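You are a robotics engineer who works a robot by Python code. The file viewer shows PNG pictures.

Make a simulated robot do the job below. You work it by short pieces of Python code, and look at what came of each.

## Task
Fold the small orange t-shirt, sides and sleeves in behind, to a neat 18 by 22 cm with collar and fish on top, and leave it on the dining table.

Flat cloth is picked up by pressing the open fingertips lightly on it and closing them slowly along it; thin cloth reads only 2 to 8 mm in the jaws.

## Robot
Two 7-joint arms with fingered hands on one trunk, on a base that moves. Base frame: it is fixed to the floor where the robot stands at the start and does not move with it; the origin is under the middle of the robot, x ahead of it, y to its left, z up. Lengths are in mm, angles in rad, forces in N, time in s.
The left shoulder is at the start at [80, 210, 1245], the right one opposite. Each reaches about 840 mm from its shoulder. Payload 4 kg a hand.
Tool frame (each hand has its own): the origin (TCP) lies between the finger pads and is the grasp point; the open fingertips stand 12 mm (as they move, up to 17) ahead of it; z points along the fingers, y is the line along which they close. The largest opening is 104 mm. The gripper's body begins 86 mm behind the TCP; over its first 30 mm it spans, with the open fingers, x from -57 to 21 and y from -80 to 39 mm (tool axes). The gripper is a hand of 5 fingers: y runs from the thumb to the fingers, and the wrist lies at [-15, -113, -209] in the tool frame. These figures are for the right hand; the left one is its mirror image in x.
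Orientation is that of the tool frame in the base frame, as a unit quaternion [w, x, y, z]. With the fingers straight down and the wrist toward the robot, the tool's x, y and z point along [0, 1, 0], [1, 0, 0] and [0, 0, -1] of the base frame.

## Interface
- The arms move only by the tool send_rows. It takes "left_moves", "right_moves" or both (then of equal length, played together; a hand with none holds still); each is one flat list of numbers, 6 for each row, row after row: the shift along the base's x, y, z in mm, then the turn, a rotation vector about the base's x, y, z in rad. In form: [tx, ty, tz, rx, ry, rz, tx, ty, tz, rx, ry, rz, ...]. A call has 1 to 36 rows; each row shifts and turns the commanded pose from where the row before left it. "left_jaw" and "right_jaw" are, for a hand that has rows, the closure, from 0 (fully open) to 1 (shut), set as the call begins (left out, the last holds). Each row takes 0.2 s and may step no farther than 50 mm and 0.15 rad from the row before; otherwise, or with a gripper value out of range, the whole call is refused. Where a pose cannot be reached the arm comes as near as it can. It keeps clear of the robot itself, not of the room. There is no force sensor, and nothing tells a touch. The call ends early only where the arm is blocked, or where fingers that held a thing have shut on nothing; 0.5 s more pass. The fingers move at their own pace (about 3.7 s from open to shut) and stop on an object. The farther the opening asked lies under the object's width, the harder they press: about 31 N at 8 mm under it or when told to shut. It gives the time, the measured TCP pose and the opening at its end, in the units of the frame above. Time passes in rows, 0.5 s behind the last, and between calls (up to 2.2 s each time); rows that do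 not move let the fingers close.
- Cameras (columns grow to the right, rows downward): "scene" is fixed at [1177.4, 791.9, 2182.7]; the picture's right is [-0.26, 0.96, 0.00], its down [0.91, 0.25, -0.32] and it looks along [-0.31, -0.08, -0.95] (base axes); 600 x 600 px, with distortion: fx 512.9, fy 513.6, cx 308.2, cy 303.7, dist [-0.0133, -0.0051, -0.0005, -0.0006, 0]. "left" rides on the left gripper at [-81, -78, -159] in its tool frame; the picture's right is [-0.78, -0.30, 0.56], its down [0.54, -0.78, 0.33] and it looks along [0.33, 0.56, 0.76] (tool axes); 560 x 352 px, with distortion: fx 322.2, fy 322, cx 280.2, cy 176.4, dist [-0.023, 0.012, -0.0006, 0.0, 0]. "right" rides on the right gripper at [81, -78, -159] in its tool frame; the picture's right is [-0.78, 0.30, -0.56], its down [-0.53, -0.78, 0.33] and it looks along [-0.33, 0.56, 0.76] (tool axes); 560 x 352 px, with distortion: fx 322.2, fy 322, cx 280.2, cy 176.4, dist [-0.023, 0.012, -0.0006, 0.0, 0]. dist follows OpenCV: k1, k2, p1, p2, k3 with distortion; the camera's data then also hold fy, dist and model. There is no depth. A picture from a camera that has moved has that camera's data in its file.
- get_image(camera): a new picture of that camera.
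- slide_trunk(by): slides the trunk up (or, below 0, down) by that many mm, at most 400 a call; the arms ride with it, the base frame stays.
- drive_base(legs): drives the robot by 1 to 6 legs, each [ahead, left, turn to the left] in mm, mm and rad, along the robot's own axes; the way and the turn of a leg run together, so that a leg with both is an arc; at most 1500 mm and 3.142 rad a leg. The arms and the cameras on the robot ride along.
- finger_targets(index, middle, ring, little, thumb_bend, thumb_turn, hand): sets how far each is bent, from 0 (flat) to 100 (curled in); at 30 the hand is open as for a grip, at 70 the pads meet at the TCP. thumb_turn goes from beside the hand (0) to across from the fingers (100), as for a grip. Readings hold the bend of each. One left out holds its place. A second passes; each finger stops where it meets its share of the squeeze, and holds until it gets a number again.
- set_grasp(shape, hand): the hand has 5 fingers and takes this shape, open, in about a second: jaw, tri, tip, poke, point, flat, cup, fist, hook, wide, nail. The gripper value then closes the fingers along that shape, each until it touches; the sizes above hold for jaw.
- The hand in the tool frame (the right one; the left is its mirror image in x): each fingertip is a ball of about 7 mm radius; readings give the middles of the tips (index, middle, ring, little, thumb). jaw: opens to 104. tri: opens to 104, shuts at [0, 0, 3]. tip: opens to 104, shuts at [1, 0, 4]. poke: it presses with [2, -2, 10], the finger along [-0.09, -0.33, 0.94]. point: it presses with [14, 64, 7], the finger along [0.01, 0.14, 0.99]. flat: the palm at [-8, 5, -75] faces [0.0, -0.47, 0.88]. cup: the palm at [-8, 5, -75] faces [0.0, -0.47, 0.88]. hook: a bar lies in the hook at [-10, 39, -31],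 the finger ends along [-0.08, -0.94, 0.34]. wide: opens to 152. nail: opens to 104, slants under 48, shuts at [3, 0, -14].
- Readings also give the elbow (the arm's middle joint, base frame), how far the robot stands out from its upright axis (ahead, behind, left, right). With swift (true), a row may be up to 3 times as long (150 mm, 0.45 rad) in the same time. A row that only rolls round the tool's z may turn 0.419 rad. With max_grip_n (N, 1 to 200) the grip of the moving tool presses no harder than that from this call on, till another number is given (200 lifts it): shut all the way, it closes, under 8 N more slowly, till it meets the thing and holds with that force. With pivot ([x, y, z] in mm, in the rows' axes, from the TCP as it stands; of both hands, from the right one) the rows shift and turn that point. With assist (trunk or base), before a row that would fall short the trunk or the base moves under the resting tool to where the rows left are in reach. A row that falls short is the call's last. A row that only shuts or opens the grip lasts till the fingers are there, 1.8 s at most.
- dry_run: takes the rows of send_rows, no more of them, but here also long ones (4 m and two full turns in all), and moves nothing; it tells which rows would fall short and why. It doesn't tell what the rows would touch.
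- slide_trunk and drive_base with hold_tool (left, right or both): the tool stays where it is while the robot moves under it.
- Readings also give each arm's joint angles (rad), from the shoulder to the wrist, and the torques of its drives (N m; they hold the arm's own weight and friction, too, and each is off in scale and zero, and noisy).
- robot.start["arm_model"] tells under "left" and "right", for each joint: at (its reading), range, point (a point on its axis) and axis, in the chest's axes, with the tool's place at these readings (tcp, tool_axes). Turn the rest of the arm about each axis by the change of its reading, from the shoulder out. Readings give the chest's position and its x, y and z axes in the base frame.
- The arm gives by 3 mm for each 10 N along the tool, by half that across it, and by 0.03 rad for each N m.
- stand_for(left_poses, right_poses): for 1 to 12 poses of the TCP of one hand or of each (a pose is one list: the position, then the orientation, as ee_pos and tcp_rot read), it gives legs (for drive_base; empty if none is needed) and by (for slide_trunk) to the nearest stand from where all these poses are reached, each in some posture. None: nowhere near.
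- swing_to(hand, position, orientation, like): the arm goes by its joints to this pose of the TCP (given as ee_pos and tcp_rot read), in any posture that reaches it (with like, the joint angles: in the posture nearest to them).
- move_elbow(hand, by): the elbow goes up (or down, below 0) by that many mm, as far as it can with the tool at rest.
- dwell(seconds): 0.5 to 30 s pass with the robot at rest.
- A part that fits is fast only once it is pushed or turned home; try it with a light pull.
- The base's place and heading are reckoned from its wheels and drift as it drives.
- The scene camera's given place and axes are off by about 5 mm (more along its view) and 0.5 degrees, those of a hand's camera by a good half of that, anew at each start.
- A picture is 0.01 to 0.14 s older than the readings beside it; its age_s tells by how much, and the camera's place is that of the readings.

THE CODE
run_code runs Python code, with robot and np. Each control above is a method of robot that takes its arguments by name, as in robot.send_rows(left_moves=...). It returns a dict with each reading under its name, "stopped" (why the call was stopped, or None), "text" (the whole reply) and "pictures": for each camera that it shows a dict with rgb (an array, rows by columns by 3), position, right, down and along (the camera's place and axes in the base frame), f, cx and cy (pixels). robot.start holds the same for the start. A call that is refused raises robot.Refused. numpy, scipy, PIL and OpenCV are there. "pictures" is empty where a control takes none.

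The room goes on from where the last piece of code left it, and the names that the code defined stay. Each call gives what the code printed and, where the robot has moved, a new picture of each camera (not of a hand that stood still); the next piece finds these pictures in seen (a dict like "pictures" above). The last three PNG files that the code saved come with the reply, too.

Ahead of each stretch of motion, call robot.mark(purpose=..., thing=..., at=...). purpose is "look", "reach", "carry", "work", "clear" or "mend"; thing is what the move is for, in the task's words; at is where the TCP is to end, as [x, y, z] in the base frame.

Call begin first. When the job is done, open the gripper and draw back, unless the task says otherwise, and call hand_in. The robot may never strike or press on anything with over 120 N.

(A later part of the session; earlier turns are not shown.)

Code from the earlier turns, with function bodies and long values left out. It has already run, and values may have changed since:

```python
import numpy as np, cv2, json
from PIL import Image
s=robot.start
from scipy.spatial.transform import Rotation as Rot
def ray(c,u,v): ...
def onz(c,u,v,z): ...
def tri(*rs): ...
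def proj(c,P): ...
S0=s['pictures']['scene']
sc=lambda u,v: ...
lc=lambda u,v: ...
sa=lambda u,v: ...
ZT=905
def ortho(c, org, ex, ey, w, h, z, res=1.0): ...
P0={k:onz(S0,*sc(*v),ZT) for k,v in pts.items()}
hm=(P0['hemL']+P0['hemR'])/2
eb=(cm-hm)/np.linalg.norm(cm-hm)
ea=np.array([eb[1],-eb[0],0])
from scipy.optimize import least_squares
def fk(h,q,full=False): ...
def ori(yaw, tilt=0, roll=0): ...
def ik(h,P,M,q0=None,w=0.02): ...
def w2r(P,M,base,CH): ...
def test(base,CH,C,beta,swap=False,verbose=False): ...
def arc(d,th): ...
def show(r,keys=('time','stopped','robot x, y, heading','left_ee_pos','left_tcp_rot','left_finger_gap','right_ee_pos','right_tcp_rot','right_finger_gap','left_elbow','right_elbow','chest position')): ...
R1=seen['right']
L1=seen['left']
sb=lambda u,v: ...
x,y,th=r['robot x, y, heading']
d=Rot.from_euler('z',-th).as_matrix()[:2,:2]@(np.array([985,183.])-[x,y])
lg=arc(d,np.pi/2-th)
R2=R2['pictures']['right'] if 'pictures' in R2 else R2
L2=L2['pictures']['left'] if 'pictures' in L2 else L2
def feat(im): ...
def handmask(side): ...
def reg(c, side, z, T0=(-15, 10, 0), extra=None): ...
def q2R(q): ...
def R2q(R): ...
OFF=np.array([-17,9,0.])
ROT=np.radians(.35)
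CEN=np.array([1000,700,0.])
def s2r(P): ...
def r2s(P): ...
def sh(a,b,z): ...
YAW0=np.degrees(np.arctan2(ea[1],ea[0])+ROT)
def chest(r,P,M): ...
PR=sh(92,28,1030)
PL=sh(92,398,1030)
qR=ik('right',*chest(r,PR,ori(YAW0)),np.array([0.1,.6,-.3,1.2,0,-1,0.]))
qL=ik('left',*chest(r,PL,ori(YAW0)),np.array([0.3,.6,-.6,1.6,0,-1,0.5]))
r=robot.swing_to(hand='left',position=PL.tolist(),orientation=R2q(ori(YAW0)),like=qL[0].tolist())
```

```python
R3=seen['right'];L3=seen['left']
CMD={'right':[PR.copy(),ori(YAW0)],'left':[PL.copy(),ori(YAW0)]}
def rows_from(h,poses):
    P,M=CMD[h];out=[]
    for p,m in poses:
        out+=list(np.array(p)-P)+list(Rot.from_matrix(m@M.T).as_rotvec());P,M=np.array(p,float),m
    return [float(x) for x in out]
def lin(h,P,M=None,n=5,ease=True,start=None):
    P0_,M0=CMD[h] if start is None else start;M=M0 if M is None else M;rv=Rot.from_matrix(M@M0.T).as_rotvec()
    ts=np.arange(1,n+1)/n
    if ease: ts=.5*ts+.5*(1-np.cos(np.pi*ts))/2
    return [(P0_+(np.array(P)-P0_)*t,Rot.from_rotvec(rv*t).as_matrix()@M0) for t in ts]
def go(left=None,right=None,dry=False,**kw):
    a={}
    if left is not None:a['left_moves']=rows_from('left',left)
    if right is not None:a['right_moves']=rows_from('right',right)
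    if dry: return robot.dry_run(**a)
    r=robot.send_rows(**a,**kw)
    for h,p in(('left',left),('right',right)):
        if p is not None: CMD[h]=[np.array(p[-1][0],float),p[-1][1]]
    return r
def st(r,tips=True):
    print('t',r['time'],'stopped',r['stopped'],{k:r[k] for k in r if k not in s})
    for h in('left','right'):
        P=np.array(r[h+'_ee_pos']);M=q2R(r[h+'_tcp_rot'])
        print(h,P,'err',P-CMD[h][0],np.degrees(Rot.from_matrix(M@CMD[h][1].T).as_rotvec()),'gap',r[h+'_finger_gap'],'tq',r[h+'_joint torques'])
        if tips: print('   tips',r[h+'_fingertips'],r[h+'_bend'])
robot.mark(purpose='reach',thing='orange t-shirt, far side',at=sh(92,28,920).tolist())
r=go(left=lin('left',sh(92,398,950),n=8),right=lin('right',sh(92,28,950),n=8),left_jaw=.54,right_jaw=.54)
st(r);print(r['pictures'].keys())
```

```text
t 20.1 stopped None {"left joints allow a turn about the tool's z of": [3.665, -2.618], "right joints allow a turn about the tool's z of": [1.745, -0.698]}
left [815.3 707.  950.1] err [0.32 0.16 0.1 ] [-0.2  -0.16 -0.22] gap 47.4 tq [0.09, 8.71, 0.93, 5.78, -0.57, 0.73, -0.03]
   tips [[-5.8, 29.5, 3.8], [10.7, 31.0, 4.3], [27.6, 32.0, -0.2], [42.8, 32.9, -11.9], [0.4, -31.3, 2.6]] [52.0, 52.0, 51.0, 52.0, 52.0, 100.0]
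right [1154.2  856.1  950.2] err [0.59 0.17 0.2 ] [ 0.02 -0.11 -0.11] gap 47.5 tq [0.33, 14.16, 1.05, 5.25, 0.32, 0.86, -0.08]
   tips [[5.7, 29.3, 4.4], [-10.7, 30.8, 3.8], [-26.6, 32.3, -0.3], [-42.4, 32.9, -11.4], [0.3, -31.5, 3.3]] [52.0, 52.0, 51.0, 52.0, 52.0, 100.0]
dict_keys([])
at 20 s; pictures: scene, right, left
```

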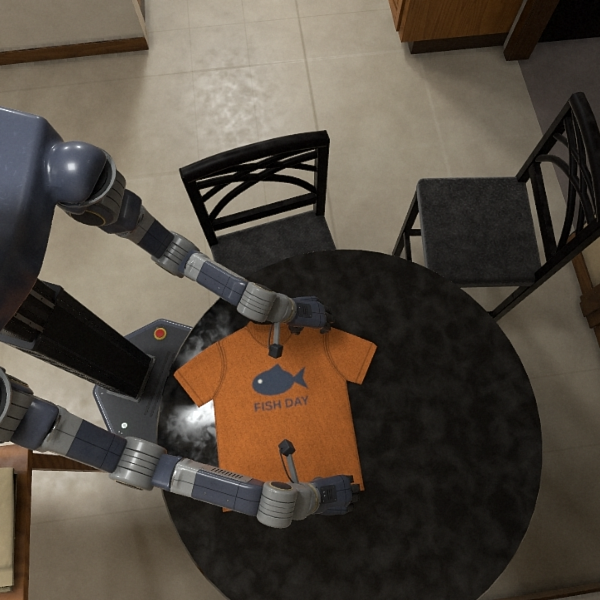

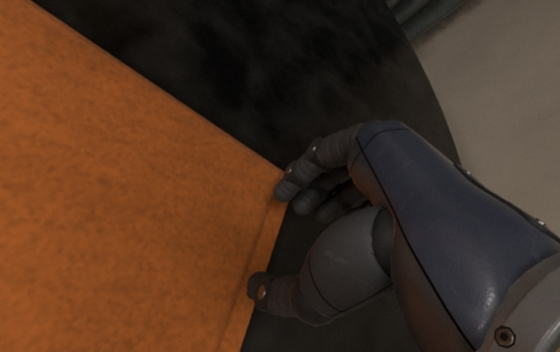

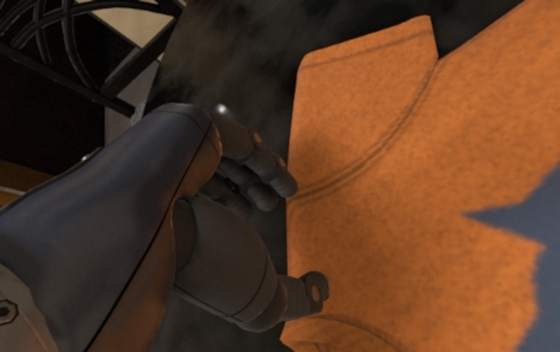

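```python
R4=seen['right'];L4=seen['left']
from scipy.ndimage import map_coordinates as mc
def mask2(side):
    m=handmask(side).copy()
    if side=='right': m[140:352,235:]=0
    else: m[150:352,:340]=0
    return m
def stereo(c1,c2,side,zs):
    g1=cv2.GaussianBlur(c1['rgb'][...,0].astype(np.float32),(0,0),1.0);g2=cv2.GaussianBlur(c2['rgb'][...,0].astype(np.float32),(0,0),1.3)
    g1=np.log(g1+20);g2=np.log(g2+20)
    g1-=cv2.GaussianBlur(g1,(0,0),6);g2-=cv2.GaussianBlur(g2,(0,0),8)
    m=mask2(side);o=cv2.dilate((feat(c2['rgb'])>.2).astype(np.uint8),np.ones((9,9)))*m
    v,u=np.nonzero(o[::2,::2]);u=u*2.;v=v*2.
    K=np.array([[c2['f'],0,c2['cx']],[0,c2['fy'],c2['cy']],[0,0,1.]])
    p=cv2.undistortPoints(np.c_[u,v][:,None],K,np.array(c2['dist']))[:,0]
    D=p[:,:1]*c2['right']+p[:,1:]*c2['down']+c2['along'];O=np.array(c2['position'])
    a=g2[v.astype(int),u.astype(int)]
    def f(x):
        W=O+D*((x[0]-O[2])/D[:,2:]);q=proj(c1,W+[x[1],x[2],0])
        b=mc(g1,[q[:,1],q[:,0]],order=1);return (a-b)
    out=[]
    for z in zs: out.append(np.mean(f([z,0,0])**2))
    z0=zs[int(np.argmin(out))]
    return z0,least_squares(f,[z0,0.01,0.01],loss='soft_l1',f_scale=.05).x
zs=np.arange(890,920,.5)
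print('R',stereo(R3,R4,'right',zs));print('L',stereo(L3,L4,'left',zs))
for n,c,sd in(('R3',R3,'right'),('R4',R4,'right'),('L3',L3,'left'),('L4',L4,'left')):
    print(n,reg(c,sd,905,(-17,9,1.8),mask2(sd)))
def mk(c,P,im,col=(0,255,0),k=3):
    for q in proj(c,P): cv2.circle(im,(int((q[0]+.5)*k),int((q[1]+.5)*k)),4,col,1)
ims=[]
for c,h in((R4,'right'),(L4,'left')):
    im=cv2.resize(np.clip((c['rgb']/255.)**.6*255,0,255).astype(np.uint8),None,fx=3,fy=3,interpolation=cv2.INTER_CUBIC)
    T=np.array(r[h+'_ee_pos'])+np.array(r[h+'_fingertips'])@q2R(r[h+'_tcp_rot']).T
    mk(c,T,im);T2=T.copy();T2[:,2]=ZT;mk(c,T2,im,(0,0,255));mk(c,np.array([s2r(p) for p in P0.values()]),im,(255,255,255))
    ims.append(im)
Image.fromarray(ims[0]).save('a.png');Image.fromarray(ims[1]).save('b.png')
```

```text
R (np.float64(895.5), array([898.21,  -0.48,   0.39]))
L (np.float64(907.5), array([908.52,  -0.37,   0.42]))
R3 (array([-21.44,   9.48,   3.07, 902.76,   1.  ,  -0.01]), np.int64(14810))
R4 (array([-16.69,   9.09,   1.98, 904.11,   0.97,   0.  ]), np.int64(10797))
L3 (array([-15.06,   9.08,   2.29, 907.74,   0.98,  -0.  ]), np.int64(13565))
L4 (array([-14.9 ,   8.99,   2.1 , 907.29,   0.99,  -0.  ]), np.int64(9659))
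Traceback (most recent call last):
  File "code13", line 36, in <module>
    mk(c,T,im);T2=T.copy();T2[:,2]=ZT;mk(c,T2,im,(0,0,255));mk(c,np.array([s2r(p) for p in P0.values()]),im,(255,255,255))
                                                            ~~^^^^^^^^^^^^^^^^^^^^^^^^^^^^^^^^^^^^^^^^^^^^^^^^^^^^^^^^^^^^
  File "code13", line 31, in mk
    for q in proj(c,P): cv2.circle(im,(int((q[0]+.5)*k),int((q[1]+.5)*k)),4,col,1)
                        ~~~~~~~~~~^^^^^^^^^^^^^^^^^^^^^^^^^^^^^^^^^^^^^^^^^^^^^^^^
cv2.error: OpenCV(4.12.0) :-1: error: (-5:Bad argument) in function 'circle'
> Overload resolution failed:
>  - Can't parse 'center'. Sequence item with index 0 has a wrong type
>  - Can't parse 'center'. Sequence item with index 0 has a wrong type
at 20 s; pictures: none, as the robot has not moved
```

```python
OFF=np.array([-16,9,0.]);ROT=np.radians(.39)
robot.mark(purpose='reach',thing='orange t-shirt, far side',at=sh(92,28,915).tolist())
def brief(r):
    for h in('left','right'):
        print(h[0],'cmd %.1f'%CMD[h][0][2],'err',np.array(r[h+'_ee_pos'])-CMD[h][0],'tq',r[h+'_joint torques'],'tipz',[t[2] for t in r[h+'_fingertips']],r[h+'_finger_gap'])
r=go(left=lin('left',sh(92,398,922),n=4),right=lin('right',sh(92,28,922),n=4));brief(r)
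for z in (919.5,917):
    r=go(left=lin('left',sh(92,398,z),n=1),right=lin('right',sh(92,28,z),n=1));brief(r)
    if r['left_joint torques'][1]<6.5 or r['right_joint torques'][1]<11.5: break
```

```text
l cmd 922.0 err [ 0.22  0.18 -0.2 ] tq [0.07, 9.49, 0.53, 5.72, -0.56, 0.72, -0.02] tipz [3.8, 4.3, -0.2, -11.9, 2.6] 47.5
r cmd 922.0 err [0.39 0.15 0.2 ] tq [-0.31, 14.04, 0.76, 5.99, 0.21, 0.73, 0.04] tipz [4.4, 3.8, -0.3, -11.4, 3.3] 47.5
l cmd 919.5 err [-0.08  0.28 -0.2 ] tq [-0.11, 9.25, 0.73, 5.87, -0.58, 0.64, 0.03] tipz [3.8, 4.3, -0.2, -11.9, 2.6] 47.5
r cmd 919.5 err [ 0.09 -0.45  0.4 ] tq [0.54, 13.92, 1.14, 6.07, 0.38, 0.69, -0.06] tipz [4.4, 3.8, -0.3, -11.4, 3.3] 47.5
l cmd 917.0 err [-0.48 -0.12 -0.4 ] tq [-0.56, 8.9, 0.64, 5.67, -0.58, 0.7, -0.02] tipz [3.8, 4.3, -0.2, -11.9, 2.6] 47.5
r cmd 917.0 err [-0.01 -0.25  0.  ] tq [0.08, 13.58, 0.94, 5.7, 0.28, 0.79, 0.01] tipz [4.4, 3.8, -0.3, -11.4, 3.3] 47.5
at 23 s; pictures: scene, right, left
```

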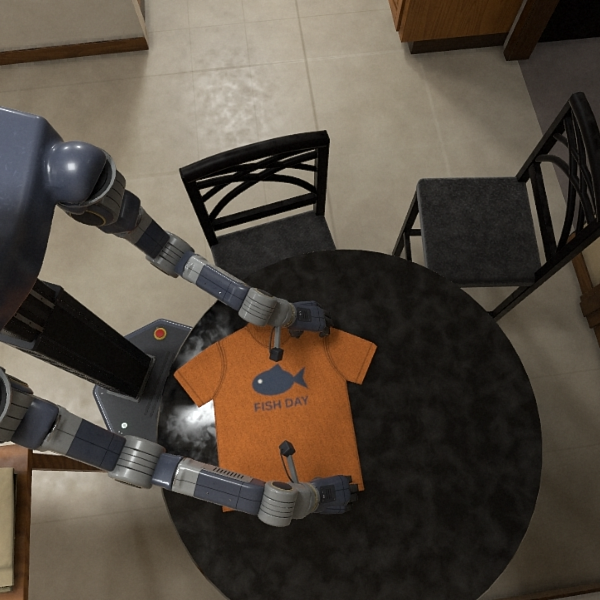

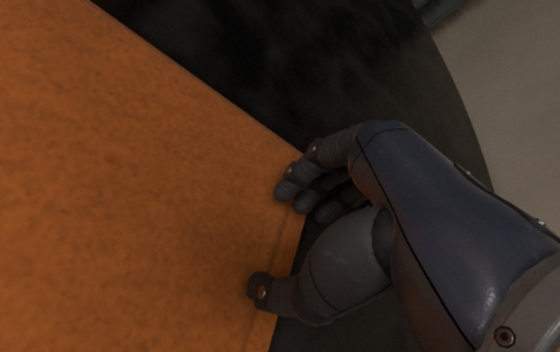

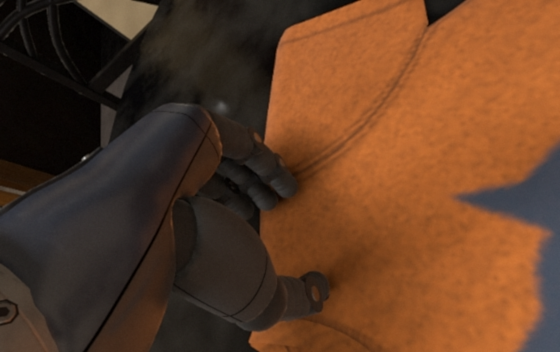

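```python
R5=seen['right'];L5=seen['left']
base_tq={'left':9.2,'right':13.9};lever={'left':.44,'right':.6}
done={'left':False,'right':False}
for z in (915,913,911,909):
    a={h:lin(h,sh(92,398 if h=='left' else 28,z),n=1) for h in done if not done[h]}
    r=go(**a);brief(r)
    for h in done:
        F=(base_tq[h]-r[h+'_joint torques'][1])/lever[h]
        if F>3: done[h]=True
    if all(done.values()):break
```

```text
l cmd 915.0 err [ 0.42 -0.02  0.2 ] tq [0.21, 8.18, 0.74, 5.45, -0.57, 0.78, 0.04] tipz [3.8, 4.3, -0.2, -11.9, 2.6] 47.5
r cmd 915.0 err [ 0.29 -0.05  0.1 ] tq [0.18, 13.9, 1.0, 5.66, 0.3, 0.8, -0.04] tipz [4.4, 3.8, -0.3, -11.4, 3.3] 47.5
l cmd 913.0 err [-0.08 -0.62  0.9 ] tq [0.22, 8.95, 0.61, 5.11, -0.53, 0.61, -0.08] tipz [4.6, 4.3, -0.2, -11.9, 2.6] 47.8
r cmd 913.0 err [ 0.09 -0.05  0.6 ] tq [0.12, 12.84, 0.69, 4.29, 0.16, 0.56, -0.05] tipz [4.4, 3.8, -0.3, -11.4, 3.3] 47.8
l cmd 911.0 err [0.02 0.28 2.3 ] tq [-0.07, 7.5, 0.49, 4.07, -0.47, 0.71, -0.01] tipz [4.6, 4.3, -0.2, -11.9, 2.6] 48.1
r cmd 911.0 err [-0.21 -0.05  2.5 ] tq [-0.37, 11.68, 0.4, 3.73, 0.13, 0.43, 0.02] tipz [4.1, 3.8, -0.3, -11.4, 3.3] 48.0
at 26 s; pictures: scene, right, left
```

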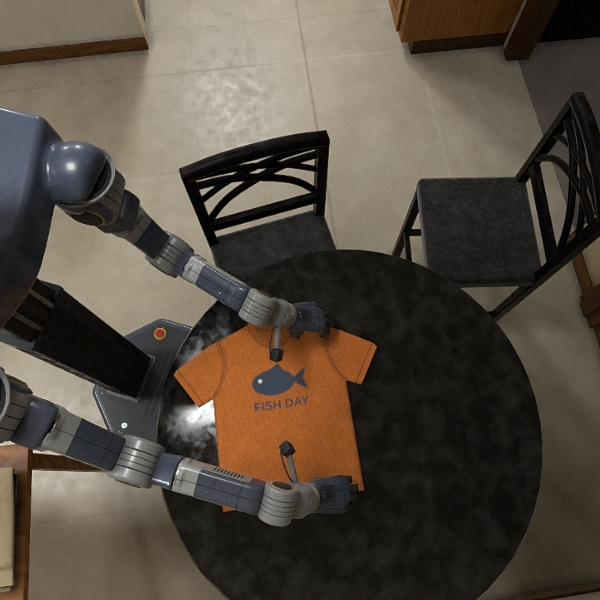

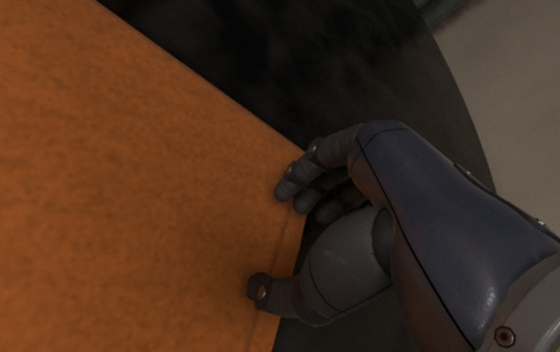

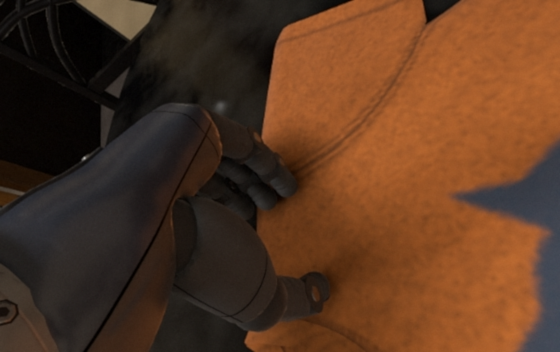

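```python
ZC=902.5
robot.mark(purpose='work',thing='orange t-shirt, pinch the far fold line',at=sh(92,28,911).tolist())
hold=lambda h,n:[(CMD[h][0].copy(),CMD[h][1])]*n
r=go(left=hold('left',2),right=hold('right',2),left_jaw=1,right_jaw=1);st(r)
```

```text
t 28.3 stopped None {"left joints allow a turn about the tool's z of": [3.491, -2.443], "right joints allow a turn about the tool's z of": [1.571, -0.698]}
left [815.9 707.4 914.1] err [-0.08  0.68  3.1 ] [ 0.05 -0.22 -0.22] gap 0.0 tq [0.32, 6.9, 0.88, 3.76, -0.32, 0.34, -0.04]
   tips [[-5.7, 4.9, 5.5], [8.1, 4.8, 4.6], [27.8, 0.3, 1.9], [42.1, 2.2, -12.4], [-1.4, -9.7, 5.1]] [68.0, 70.0, 72.0, 72.0, 70.0, 100.0]
right [1153.9  856.1  913.6] err [-0.61  0.05  2.6 ] [ 0.16 -0.2  -0.22] gap 0.0 tq [0.38, 10.8, 0.66, 3.48, -0.02, 0.5, -0.12]
   tips [[5.4, 3.8, 6.0], [-9.4, 3.1, 4.0], [-26.8, -1.2, 0.5], [-42.1, 1.3, -11.6], [-0.8, -8.9, 2.9]] [69.0, 71.0, 72.0, 72.0, 70.0, 100.0]
at 29 s; pictures: scene, right, left
```

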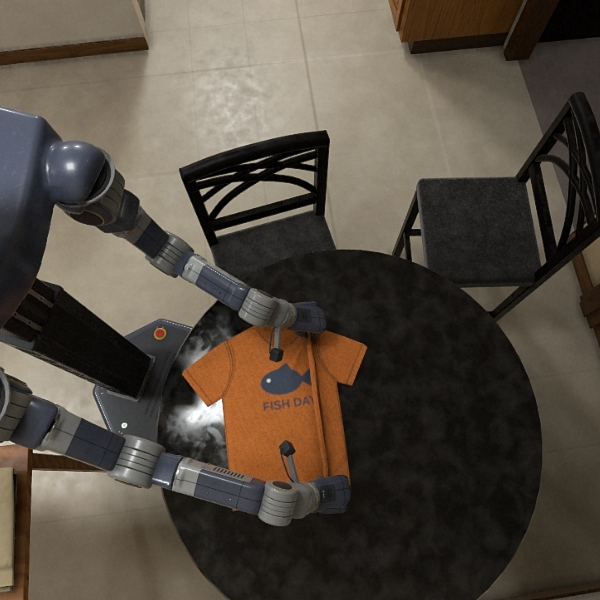

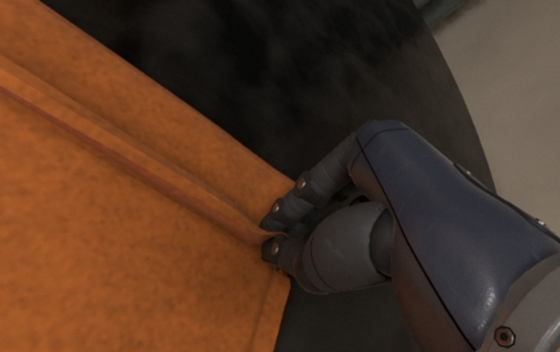

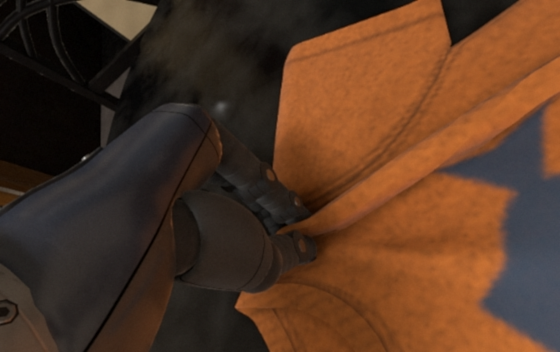

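```python
from scipy.interpolate import PchipInterpolator as PC
def pair(mid,yaw,tilt,half):
    b=np.array([-np.sin(np.radians(yaw)),np.cos(np.radians(yaw)),0])
    return (np.array(mid)+half*b,ori(yaw,tilt)),(np.array(mid)-half*b,ori(yaw,tilt))
def spline(keys,ns):
    t=np.r_[0,np.cumsum(ns)];return PC(t,np.array(keys,float))(np.arange(1,t[-1]+1))
M0=(CMD['left'][0]+CMD['right'][0])/2;print(M0)
K=spline([[*M0,YAW0,0,185],[M0[0],M0[1],935,YAW0,0,185.5],[988,800,1050,107,4,186],[996,870,1200,95,12,186],[1000,925,1290,90,16,186]],[2,5,6,5])
lift=[pair(k[:3],k[3],k[4],k[5]) for k in K]
print(go(left=[p[0] for p in lift],right=[p[1] for p in lift],dry=True)['text'])
robot.mark(purpose='work',thing='orange t-shirt, lift to turn it over',at=lift[-1][1][0].tolist())
r=go(left=[p[0] for p in lift[:7]],right=[p[1] for p in lift[:7]]);st(r)
```

```text
[985.24 781.38 911.  ]
every row is in reach
left fingertips at the last pose, as now bent (base frame): [[820.0, 931.0, 1287.0], [807.0, 931.0, 1287.0], [787.0, 925.0, 1289.0], [772.0, 924.0, 1302.0], [815.0, 917.0, 1283.0]]
right fingertips at the last pose, as now bent (base frame): [[1179.0, 930.0, 1287.0], [1195.0, 929.0, 1287.0], [1213.0, 924.0, 1289.0], [1228.0, 924.0, 1302.0], [1186.0, 917.0, 1285.0]]
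t 30.9 stopped None {"left joints allow a turn about the tool's z of": [3.491, -2.618], "right joints allow a turn about the tool's z of": [1.92, -1.222]}
left [ 810.1  745.6 1050.7] err [-0.03 -0.02  0.7 ] [-0.06 -0.02 -0.09] gap 0.0 tq [0.46, 10.73, 1.69, 4.88, -0.69, 0.88, -0.05]
   tips [[-5.7, 4.9, 5.5], [6.9, 4.8, 5.0], [27.8, 0.3, 1.9], [42.1, 2.2, -12.4], [-1.4, -9.7, 5.1]] [68.0, 70.0, 72.0, 72.0, 70.0, 100.0]
right [1165.3  854.5 1049.4] err [-0.57  0.12 -0.6 ] [ 0.05 -0.01 -0.09] gap 0.0 tq [0.46, 14.19, 1.1, 4.83, 0.14, 0.97, -0.05]
   tips [[7.7, 4.5, 3.6], [-9.4, 3.1, 4.0], [-26.8, -1.2, 0.5], [-42.1, 1.3, -11.6], [0.0, -8.9, 2.8]] [69.0, 71.0, 72.0, 72.0, 70.0, 100.0]
at 31 s; pictures: scene, right, left
```

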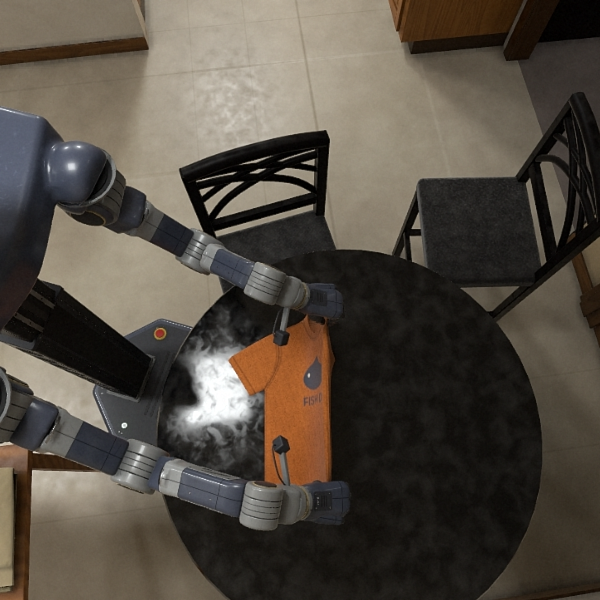

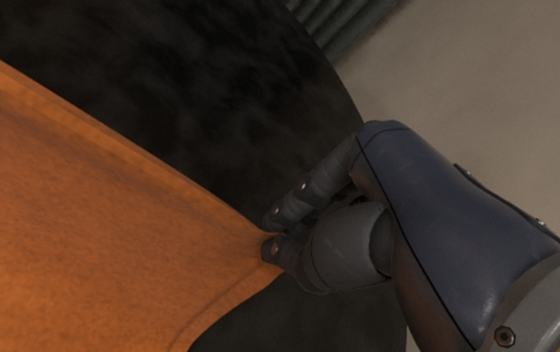

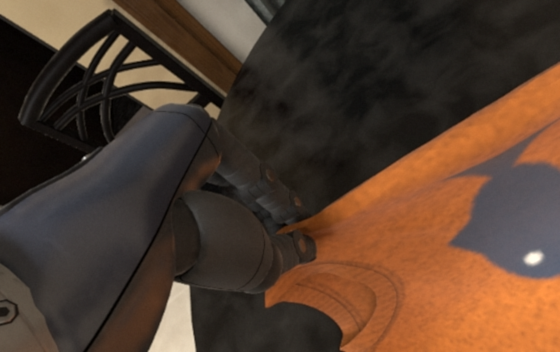

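```python
r=go(left=[p[0] for p in lift[7:]],right=[p[1] for p in lift[7:]]);st(r,False)
def pic(c):
    x=robot.get_image(camera=c);return x['pictures'][c] if 'pictures' in x else x
def big(c,name,box=None,k=3,g=.75):
    im=Image.fromarray(np.clip((c['rgb']/255.)**g*255,0,255).astype(np.uint8))
    if box: im=im.crop(box)
    im.resize((im.width*k,im.height*k),Image.LANCZOS).save(name)
big(pic('scene'),'a.png',(200,280,520,600),4)
```

```text
t 36.2 stopped None {"left joints allow a turn about the tool's z of": [1.047, -1.222], "right joints allow a turn about the tool's z of": [1.222, -1.047]}
left [ 813.8  925.7 1290.2] err [-0.2  0.7  0.2] [-0.13 -0.02  0.11] gap 0.0 tq [1.09, 16.83, 1.27, 4.96, -0.42, 1.35, -0.03]
right [1185.3  925.4 1289.7] err [-0.7  0.4 -0.3] [-0.26  0.02 -0.11] gap 0.0 tq [1.04, 15.99, 0.94, 4.56, -0.22, 1.11, -0.04]
at 37 s; pictures: scene, right, left, a.png
```

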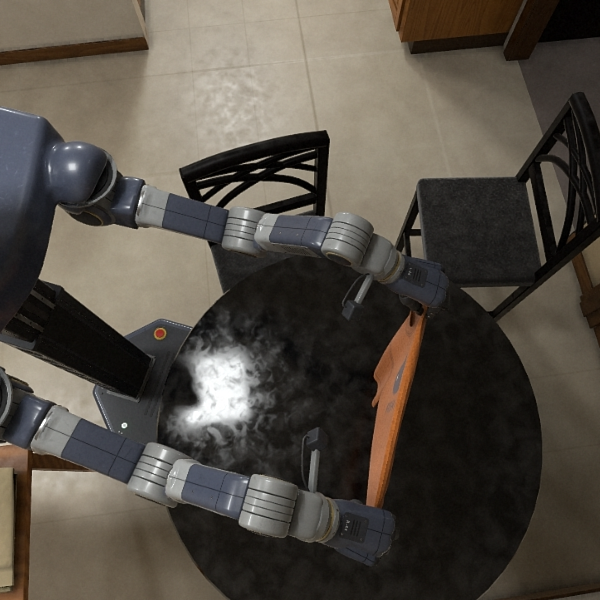

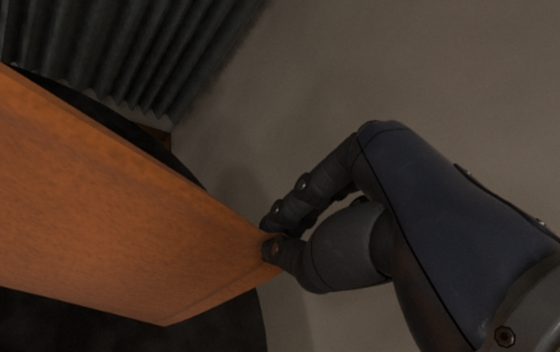

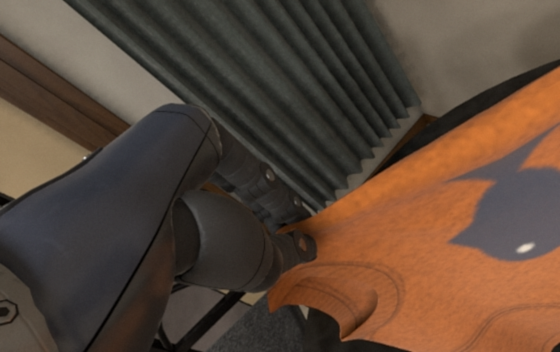

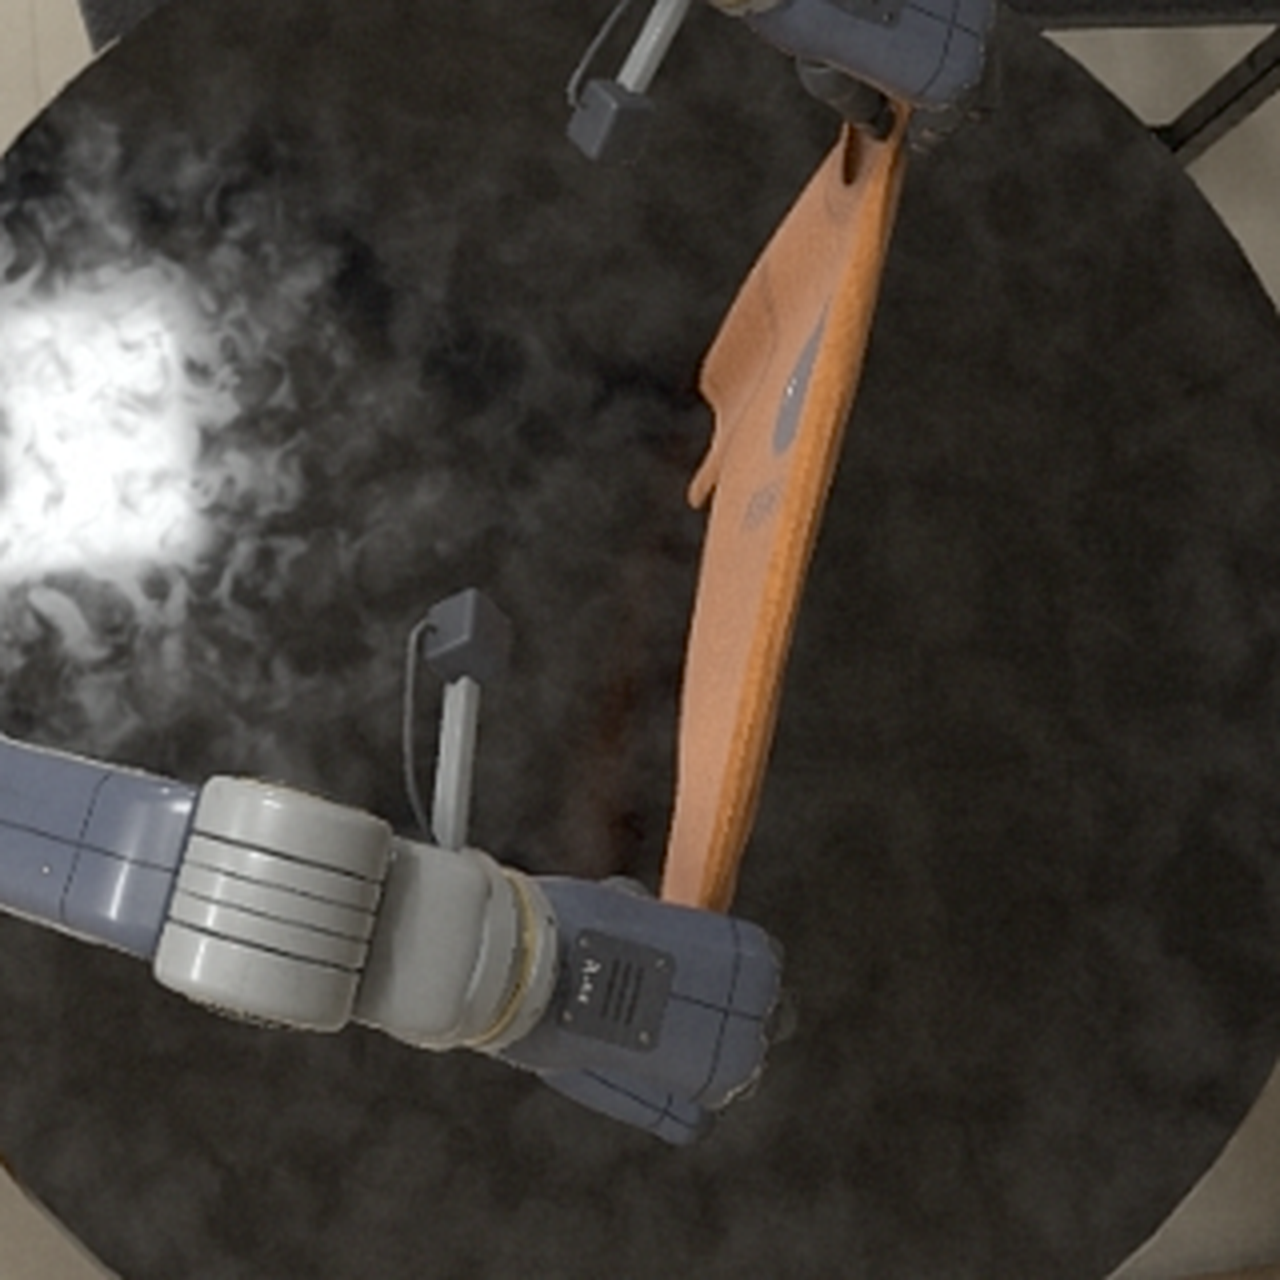

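```python
def chain(h,seq,q,rr=None):
    for P,y,t,*ro in seq:
        q,e,a,el=ik(h,*chest(r,np.array(P,float),ori(y,t,*ro)),q)
        print(h,P,y,t,'err %.1f %.1f'%(e,a),q,np.round(el+[0,0,1320]))
for Y in (530,560):
  for yw in (0,20,35):
    chain('left',[((810,Y+22,913),yw,0),((1005,Y+22,1040),yw-5,-10),((1205,Y+22,935),yw-15,-25)],np.array([0.6,.4,-.3,1.7,0.5,-1.7,-1.2]))
  chain('right',[((810,Y+158,913),165,0),((1005,Y+158,1040),170,12),((1205,Y+158,935),178,28)],np.array([-.4,.8,-.4,.8,.8,-1.1,-.9]))
big(seen['left'],'a.png',(220,160,560,352),4)
```

```text
left (810, 552, 913) 0 0 err 0.0 0.0 [ 0.57  0.19 -0.38  1.67  0.75 -1.9  -1.55] [ 108.  236. 1023.]
left (1005, 552, 1040) -5 -10 err 0.0 0.0 [-0.01  0.62 -0.6   1.75  0.81 -1.89 -0.69] [ 240.  217. 1068.]
left (1205, 552, 935) -15 -25 err 0.0 0.0 [-0.69  0.99 -0.71  0.76  0.71 -1.45 -0.69] [ 275.   64. 1144.]
left (810, 552, 913) 20 0 err 0.0 0.0 [ 0.58  0.06 -0.32  1.8   0.68 -1.74 -1.33] [  74.  213. 1020.]
left (1005, 552, 1040) 15 -10 err 0.0 0.0 [-0.04  0.55 -0.57  1.85  0.62 -1.86 -0.4 ] [ 221.  213. 1056.]
left (1205, 552, 935) 5 -25 err 0.0 0.0 [-0.69  0.95 -0.64  0.82  0.58 -1.45 -0.35] [ 267.   67. 1134.]
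left (810, 552, 913) 35 0 err 0.0 0.0 [ 0.59 -0.05 -0.31  1.89  0.6  -1.6  -1.15] [  47.  195. 1022.]
left (1005, 552, 1040) 30 -10 err 0.0 0.0 [-0.11  0.5  -0.53  1.91  0.45 -1.86 -0.19] [ 207.  205. 1049.]
left (1205, 552, 935) 20 -25 err 0.0 0.0 [-0.71  0.92 -0.57  0.85  0.47 -1.46 -0.1 ] [ 259.   67. 1126.]
right (810, 688, 913) 165 0 err 0.0 0.0 [-0.4   0.79 -0.41  0.85  0.68 -1.07 -0.7 ] [ 267. -140. 1097.]
right (1005, 688, 1040) 170 12 err 0.0 0.0 [ 0.06  0.63 -0.2   1.43  0.92 -1.64 -0.99] [ 240. -225. 1067.]
right (1205, 688, 935) 178 28 err 0.0 0.0 [ 0.48  0.71 -0.06  0.76  1.11 -1.88 -1.85] [ 239. -296. 1080.]
left (810, 582, 913) 0 0 err 0.0 0.0 [ 0.52  0.29 -0.37  1.56  0.78 -1.86 -1.53] [ 134.  249. 1028.]
left (1005, 582, 1040) -5 -10 err 0.0 0.0 [-0.08  0.67 -0.49  1.64  0.77 -1.9  -0.77] [ 250.  204. 1074.]
left (1205, 582, 935) -15 -25 err 0.0 0.0 [-0.72  1.05 -0.61  0.62  0.66 -1.42 -0.8 ] [ 276.   52. 1156.]
left (810, 582, 913) 20 0 err 0.0 0.0 [ 0.55  0.16 -0.34  1.7   0.7  -1.71 -1.29] [ 100.  229. 1022.]
left (1005, 582, 1040) 15 -10 err 0.0 0.0 [-0.09  0.6  -0.48  1.74  0.61 -1.85 -0.47] [ 233.  203. 1063.]
left (1205, 582, 935) 5 -25 err 0.0 0.0 [-0.71  1.01 -0.56  0.68  0.56 -1.41 -0.45] [ 271.   56. 1147.]
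left (810, 582, 913) 35 0 err 0.0 0.0 [ 0.56  0.06 -0.33  1.8   0.61 -1.58 -1.1 ] [  73.  213. 1020.]
left (1005, 582, 1040) 30 -10 err 0.0 0.0 [-0.11  0.56 -0.49  1.81  0.47 -1.82 -0.23] [ 223.  202. 1057.]
left (1205, 582, 935) 20 -25 err 0.0 0.0 [-0.71  0.98 -0.54  0.72  0.48 -1.42 -0.18] [ 267.   59. 1140.]
right (810, 718, 913) 165 0 err 0.0 0.0 [-0.41  0.9  -0.39  0.66  0.74 -1.03 -0.78] [ 286. -130. 1119.]
right (1005, 718, 1040) 170 12 err 0.0 0.0 [ 0.05  0.72 -0.21  1.29  0.94 -1.6  -1.03] [ 261. -226. 1082.]
right (1205, 718, 935) 178 28 err 0.0 0.0 [ 0.45  0.84 -0.08  0.54  1.11 -1.81 -1.91] [ 267. -305. 1105.]
at 37 s; pictures: a.png
```

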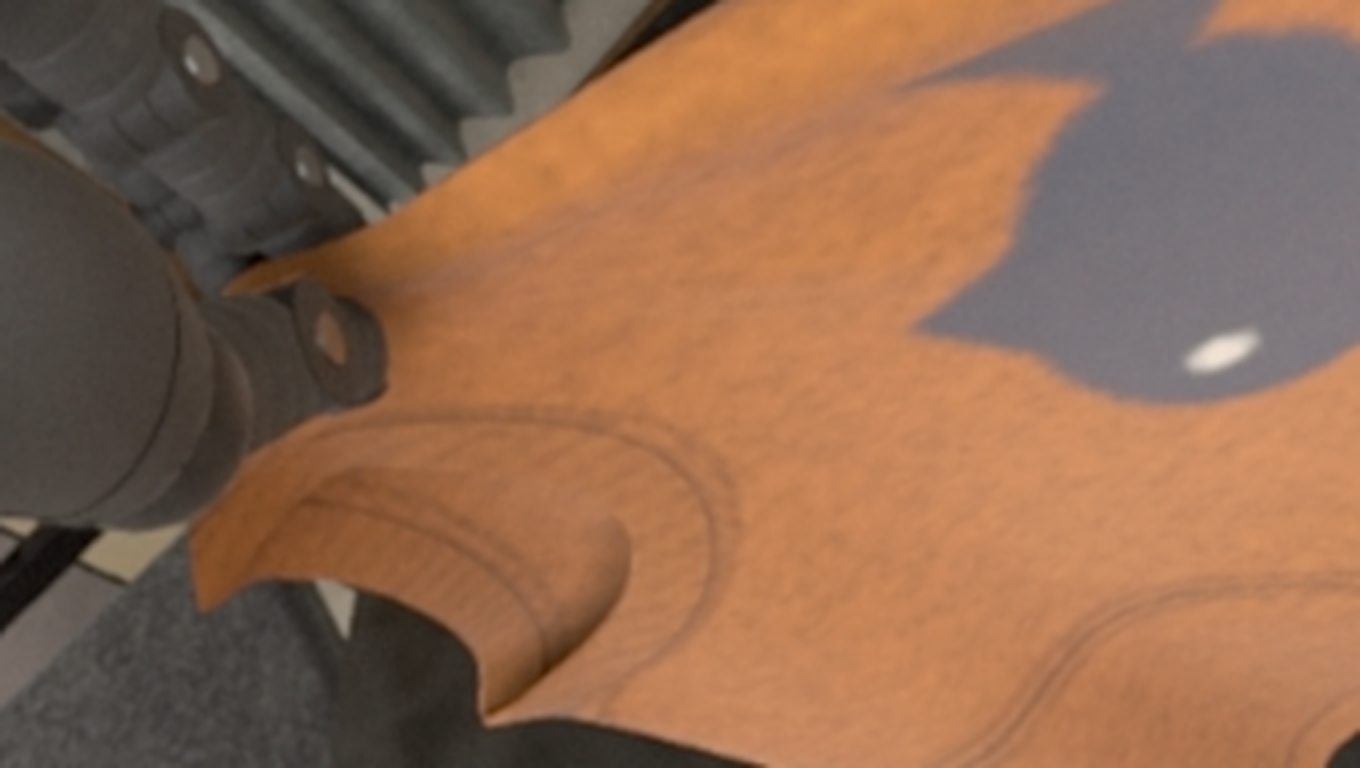

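```python
K=spline([[1000,925,1290,90,16,186],[1000,882,1228,90,18,186],[1000,725,1065,90,24,186],[1000,605,968,90,30,186],[1000,535,926,90,35,186]],[3,8,6,5])
lay=[pair(k[:3],k[3],k[4],k[5]) for k in K]
print(go(left=[p[0] for p in lay],right=[p[1] for p in lay],dry=True)['text'])
robot.mark(purpose='work',thing='orange t-shirt, lay face down with one side folded in',at=lay[-1][1][0].tolist())
r=go(left=[p[0] for p in lay],right=[p[1] for p in lay]);st(r)
def top(c=None,z=ZC,name='a.png',cen=(1000,690),w=640,h=520,res=.5,grid=True):
    c=pic('scene') if c is None else c
    if c['rgb'].shape[0]==600:
        org=r2s([cen[0],cen[1],0]);ex=np.array([np.cos(-ROT),np.sin(-ROT)]);ey=np.array([-ex[1],ex[0]]);z=z+2.5
    else: org=cen;ex=(1,0);ey=(0,1)
    o=ortho(c,org,ex,ey,w,h,z,res);o=np.clip((o/255.)**.8*255,0,255).astype(np.uint8)
    if grid:
        for X in range(int(np.ceil((cen[0]-w/2)/50))*50,int(cen[0]+w/2),50):
            u=int((X-cen[0]+w/2)/res);cv2.putText(o,str(X),(u-18,14),0,.45,(0,255,255),1)
            for Y in range(int(np.ceil((cen[1]-h/2)/50))*50,int(cen[1]+h/2),50):
                v=int((cen[1]+h/2-Y)/res);cv2.drawMarker(o,(u,v),(0,255,255),cv2.MARKER_CROSS,7,1);cv2.putText(o,str(Y),(2,v+4),0,.45,(0,255,255),1)
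    if name: Image.fromarray(o).save(name)
    return o
_=top()
```

```text
every row is in reach
left fingertips at the last pose, as now bent (base frame): [[820.0, 542.0, 925.0], [807.0, 542.0, 925.0], [787.0, 535.0, 925.0], [772.0, 530.0, 937.0], [816.0, 529.0, 917.0]]
right fingertips at the last pose, as now bent (base frame): [[1179.0, 539.0, 924.0], [1194.0, 540.0, 925.0], [1213.0, 534.0, 925.0], [1228.0, 529.0, 937.0], [1187.0, 529.0, 918.0]]
t 44.8 stopped None {"left joints allow a turn about the tool's z of": [1.222, -0.175], "right joints allow a turn about the tool's z of": [0.175, -1.047]}
left [813.8 534.6 926.2] err [-0.2 -0.4  0.2] [-0.2   0.21 -0.29] gap 0.0 tq [0.54, -2.02, -0.39, 6.54, -0.06, 1.37, -0.08]
   tips [[-5.7, 4.9, 5.5], [6.9, 4.8, 5.0], [27.8, 0.3, 1.9], [42.1, 2.2, -12.4], [-1.6, -10.6, 4.3]] [67.0, 70.0, 72.0, 72.0, 70.0, 100.0]
right [1185.9  534.9  926.6] err [-0.1 -0.1  0.6] [ 0.02 -0.03  0.11] gap 0.0 tq [0.39, -3.25, 0.85, 5.82, 0.01, 1.19, 0.01]
   tips [[7.6, 4.0, 3.8], [-7.6, 3.6, 4.6], [-26.8, -1.2, 0.5], [-42.1, 1.3, -11.6], [-0.8, -8.7, 3.6]] [69.0, 71.0, 72.0, 72.0, 70.0, 100.0]
at 45 s; pictures: scene, right, left, a.png
```

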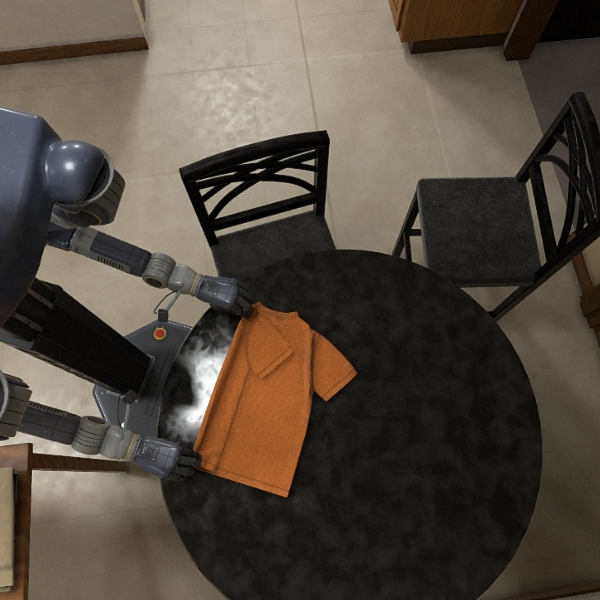

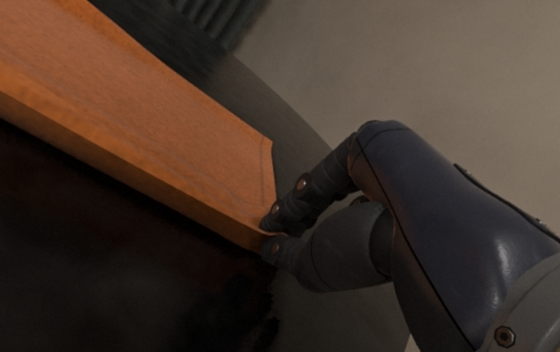

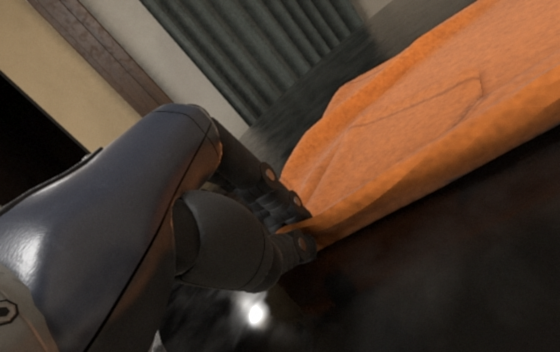

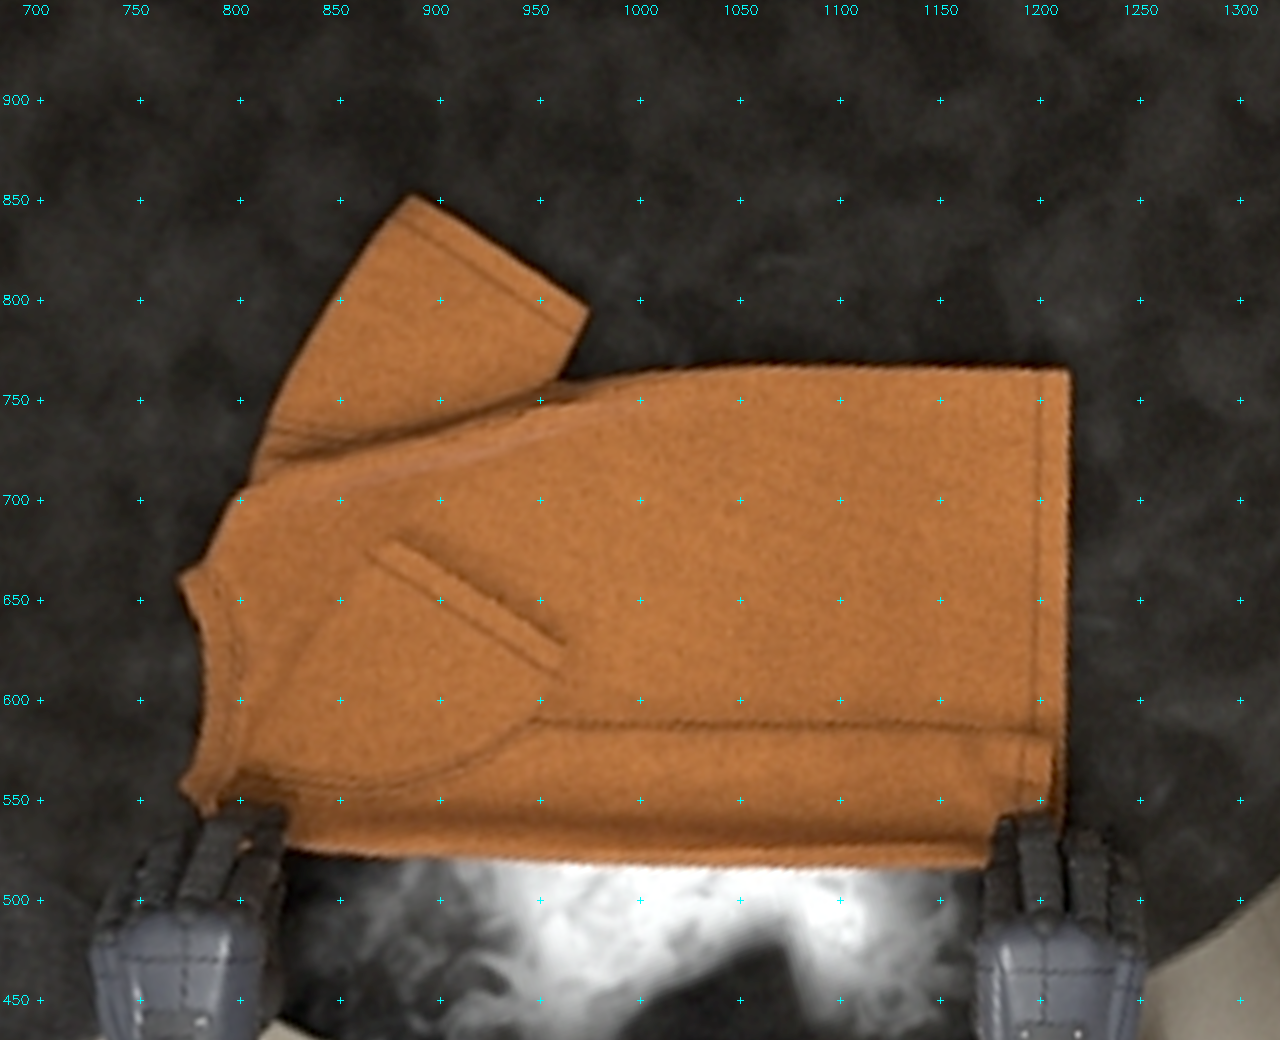

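```python
robot.mark(purpose='clear',thing='orange t-shirt, first fold',at=[1186,495,975])
K=np.vstack([[1000,535,926,90,35,186],spline([[1000,535,926,90,35,186],[1000,515,927,90,35,186],[1000,492,940,90,33,186],[1000,490,985,90,26,186]],[2,2,2])])
rel=[pair(k[:3],k[3],k[4],k[5]) for k in K]
print(go(left=[p[0] for p in rel],right=[p[1] for p in rel],dry=True)['text'])
r=go(left=[p[0] for p in rel],right=[p[1] for p in rel],left_jaw=.75,right_jaw=.75);st(r)
_=top()
```

```text
every row is in reach
left fingertips at the last pose, as now bent (base frame): [[820.0, 497.0, 983.0], [807.0, 497.0, 983.0], [787.0, 490.0, 984.0], [772.0, 486.0, 997.0], [816.0, 483.0, 977.0]]
right fingertips at the last pose, as now bent (base frame): [[1179.0, 495.0, 983.0], [1194.0, 495.0, 982.0], [1213.0, 489.0, 984.0], [1228.0, 486.0, 997.0], [1187.0, 483.0, 978.0]]
t 47.6 stopped None {"left joints allow a turn about the tool's z of": [2.443, 0.0], "right joints allow a turn about the tool's z of": [0.175, -0.698]}
left [814.3 489.6 985.4] err [ 0.3 -0.4  0.4] [-0.12 -0.09 -0.14] gap 28.0 tq [-0.11, -3.44, -0.32, 6.29, 0.13, 1.4, 0.03]
   tips [[-5.5, 20.4, 4.1], [10.8, 19.2, 4.4], [27.8, 20.7, 0.0], [43.6, 23.4, -13.3], [-0.3, -21.3, 3.0]] [60.0, 60.0, 60.0, 60.0, 59.0, 100.0]
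right [1186.4  489.5  985.2] err [ 0.4 -0.5  0.2] [ 0.13 -0.11 -0.03] gap 26.8 tq [0.38, -4.08, -0.12, 6.44, 0.01, 1.15, -0.06]
   tips [[6.3, 19.4, 4.2], [-10.3, 19.9, 4.1], [-28.5, 21.1, 1.1], [-43.0, 22.5, -12.2], [0.6, -21.8, 2.5]] [60.0, 60.0, 60.0, 60.0, 60.0, 100.0]
at 48 s; pictures: scene, right, left, a.png
```

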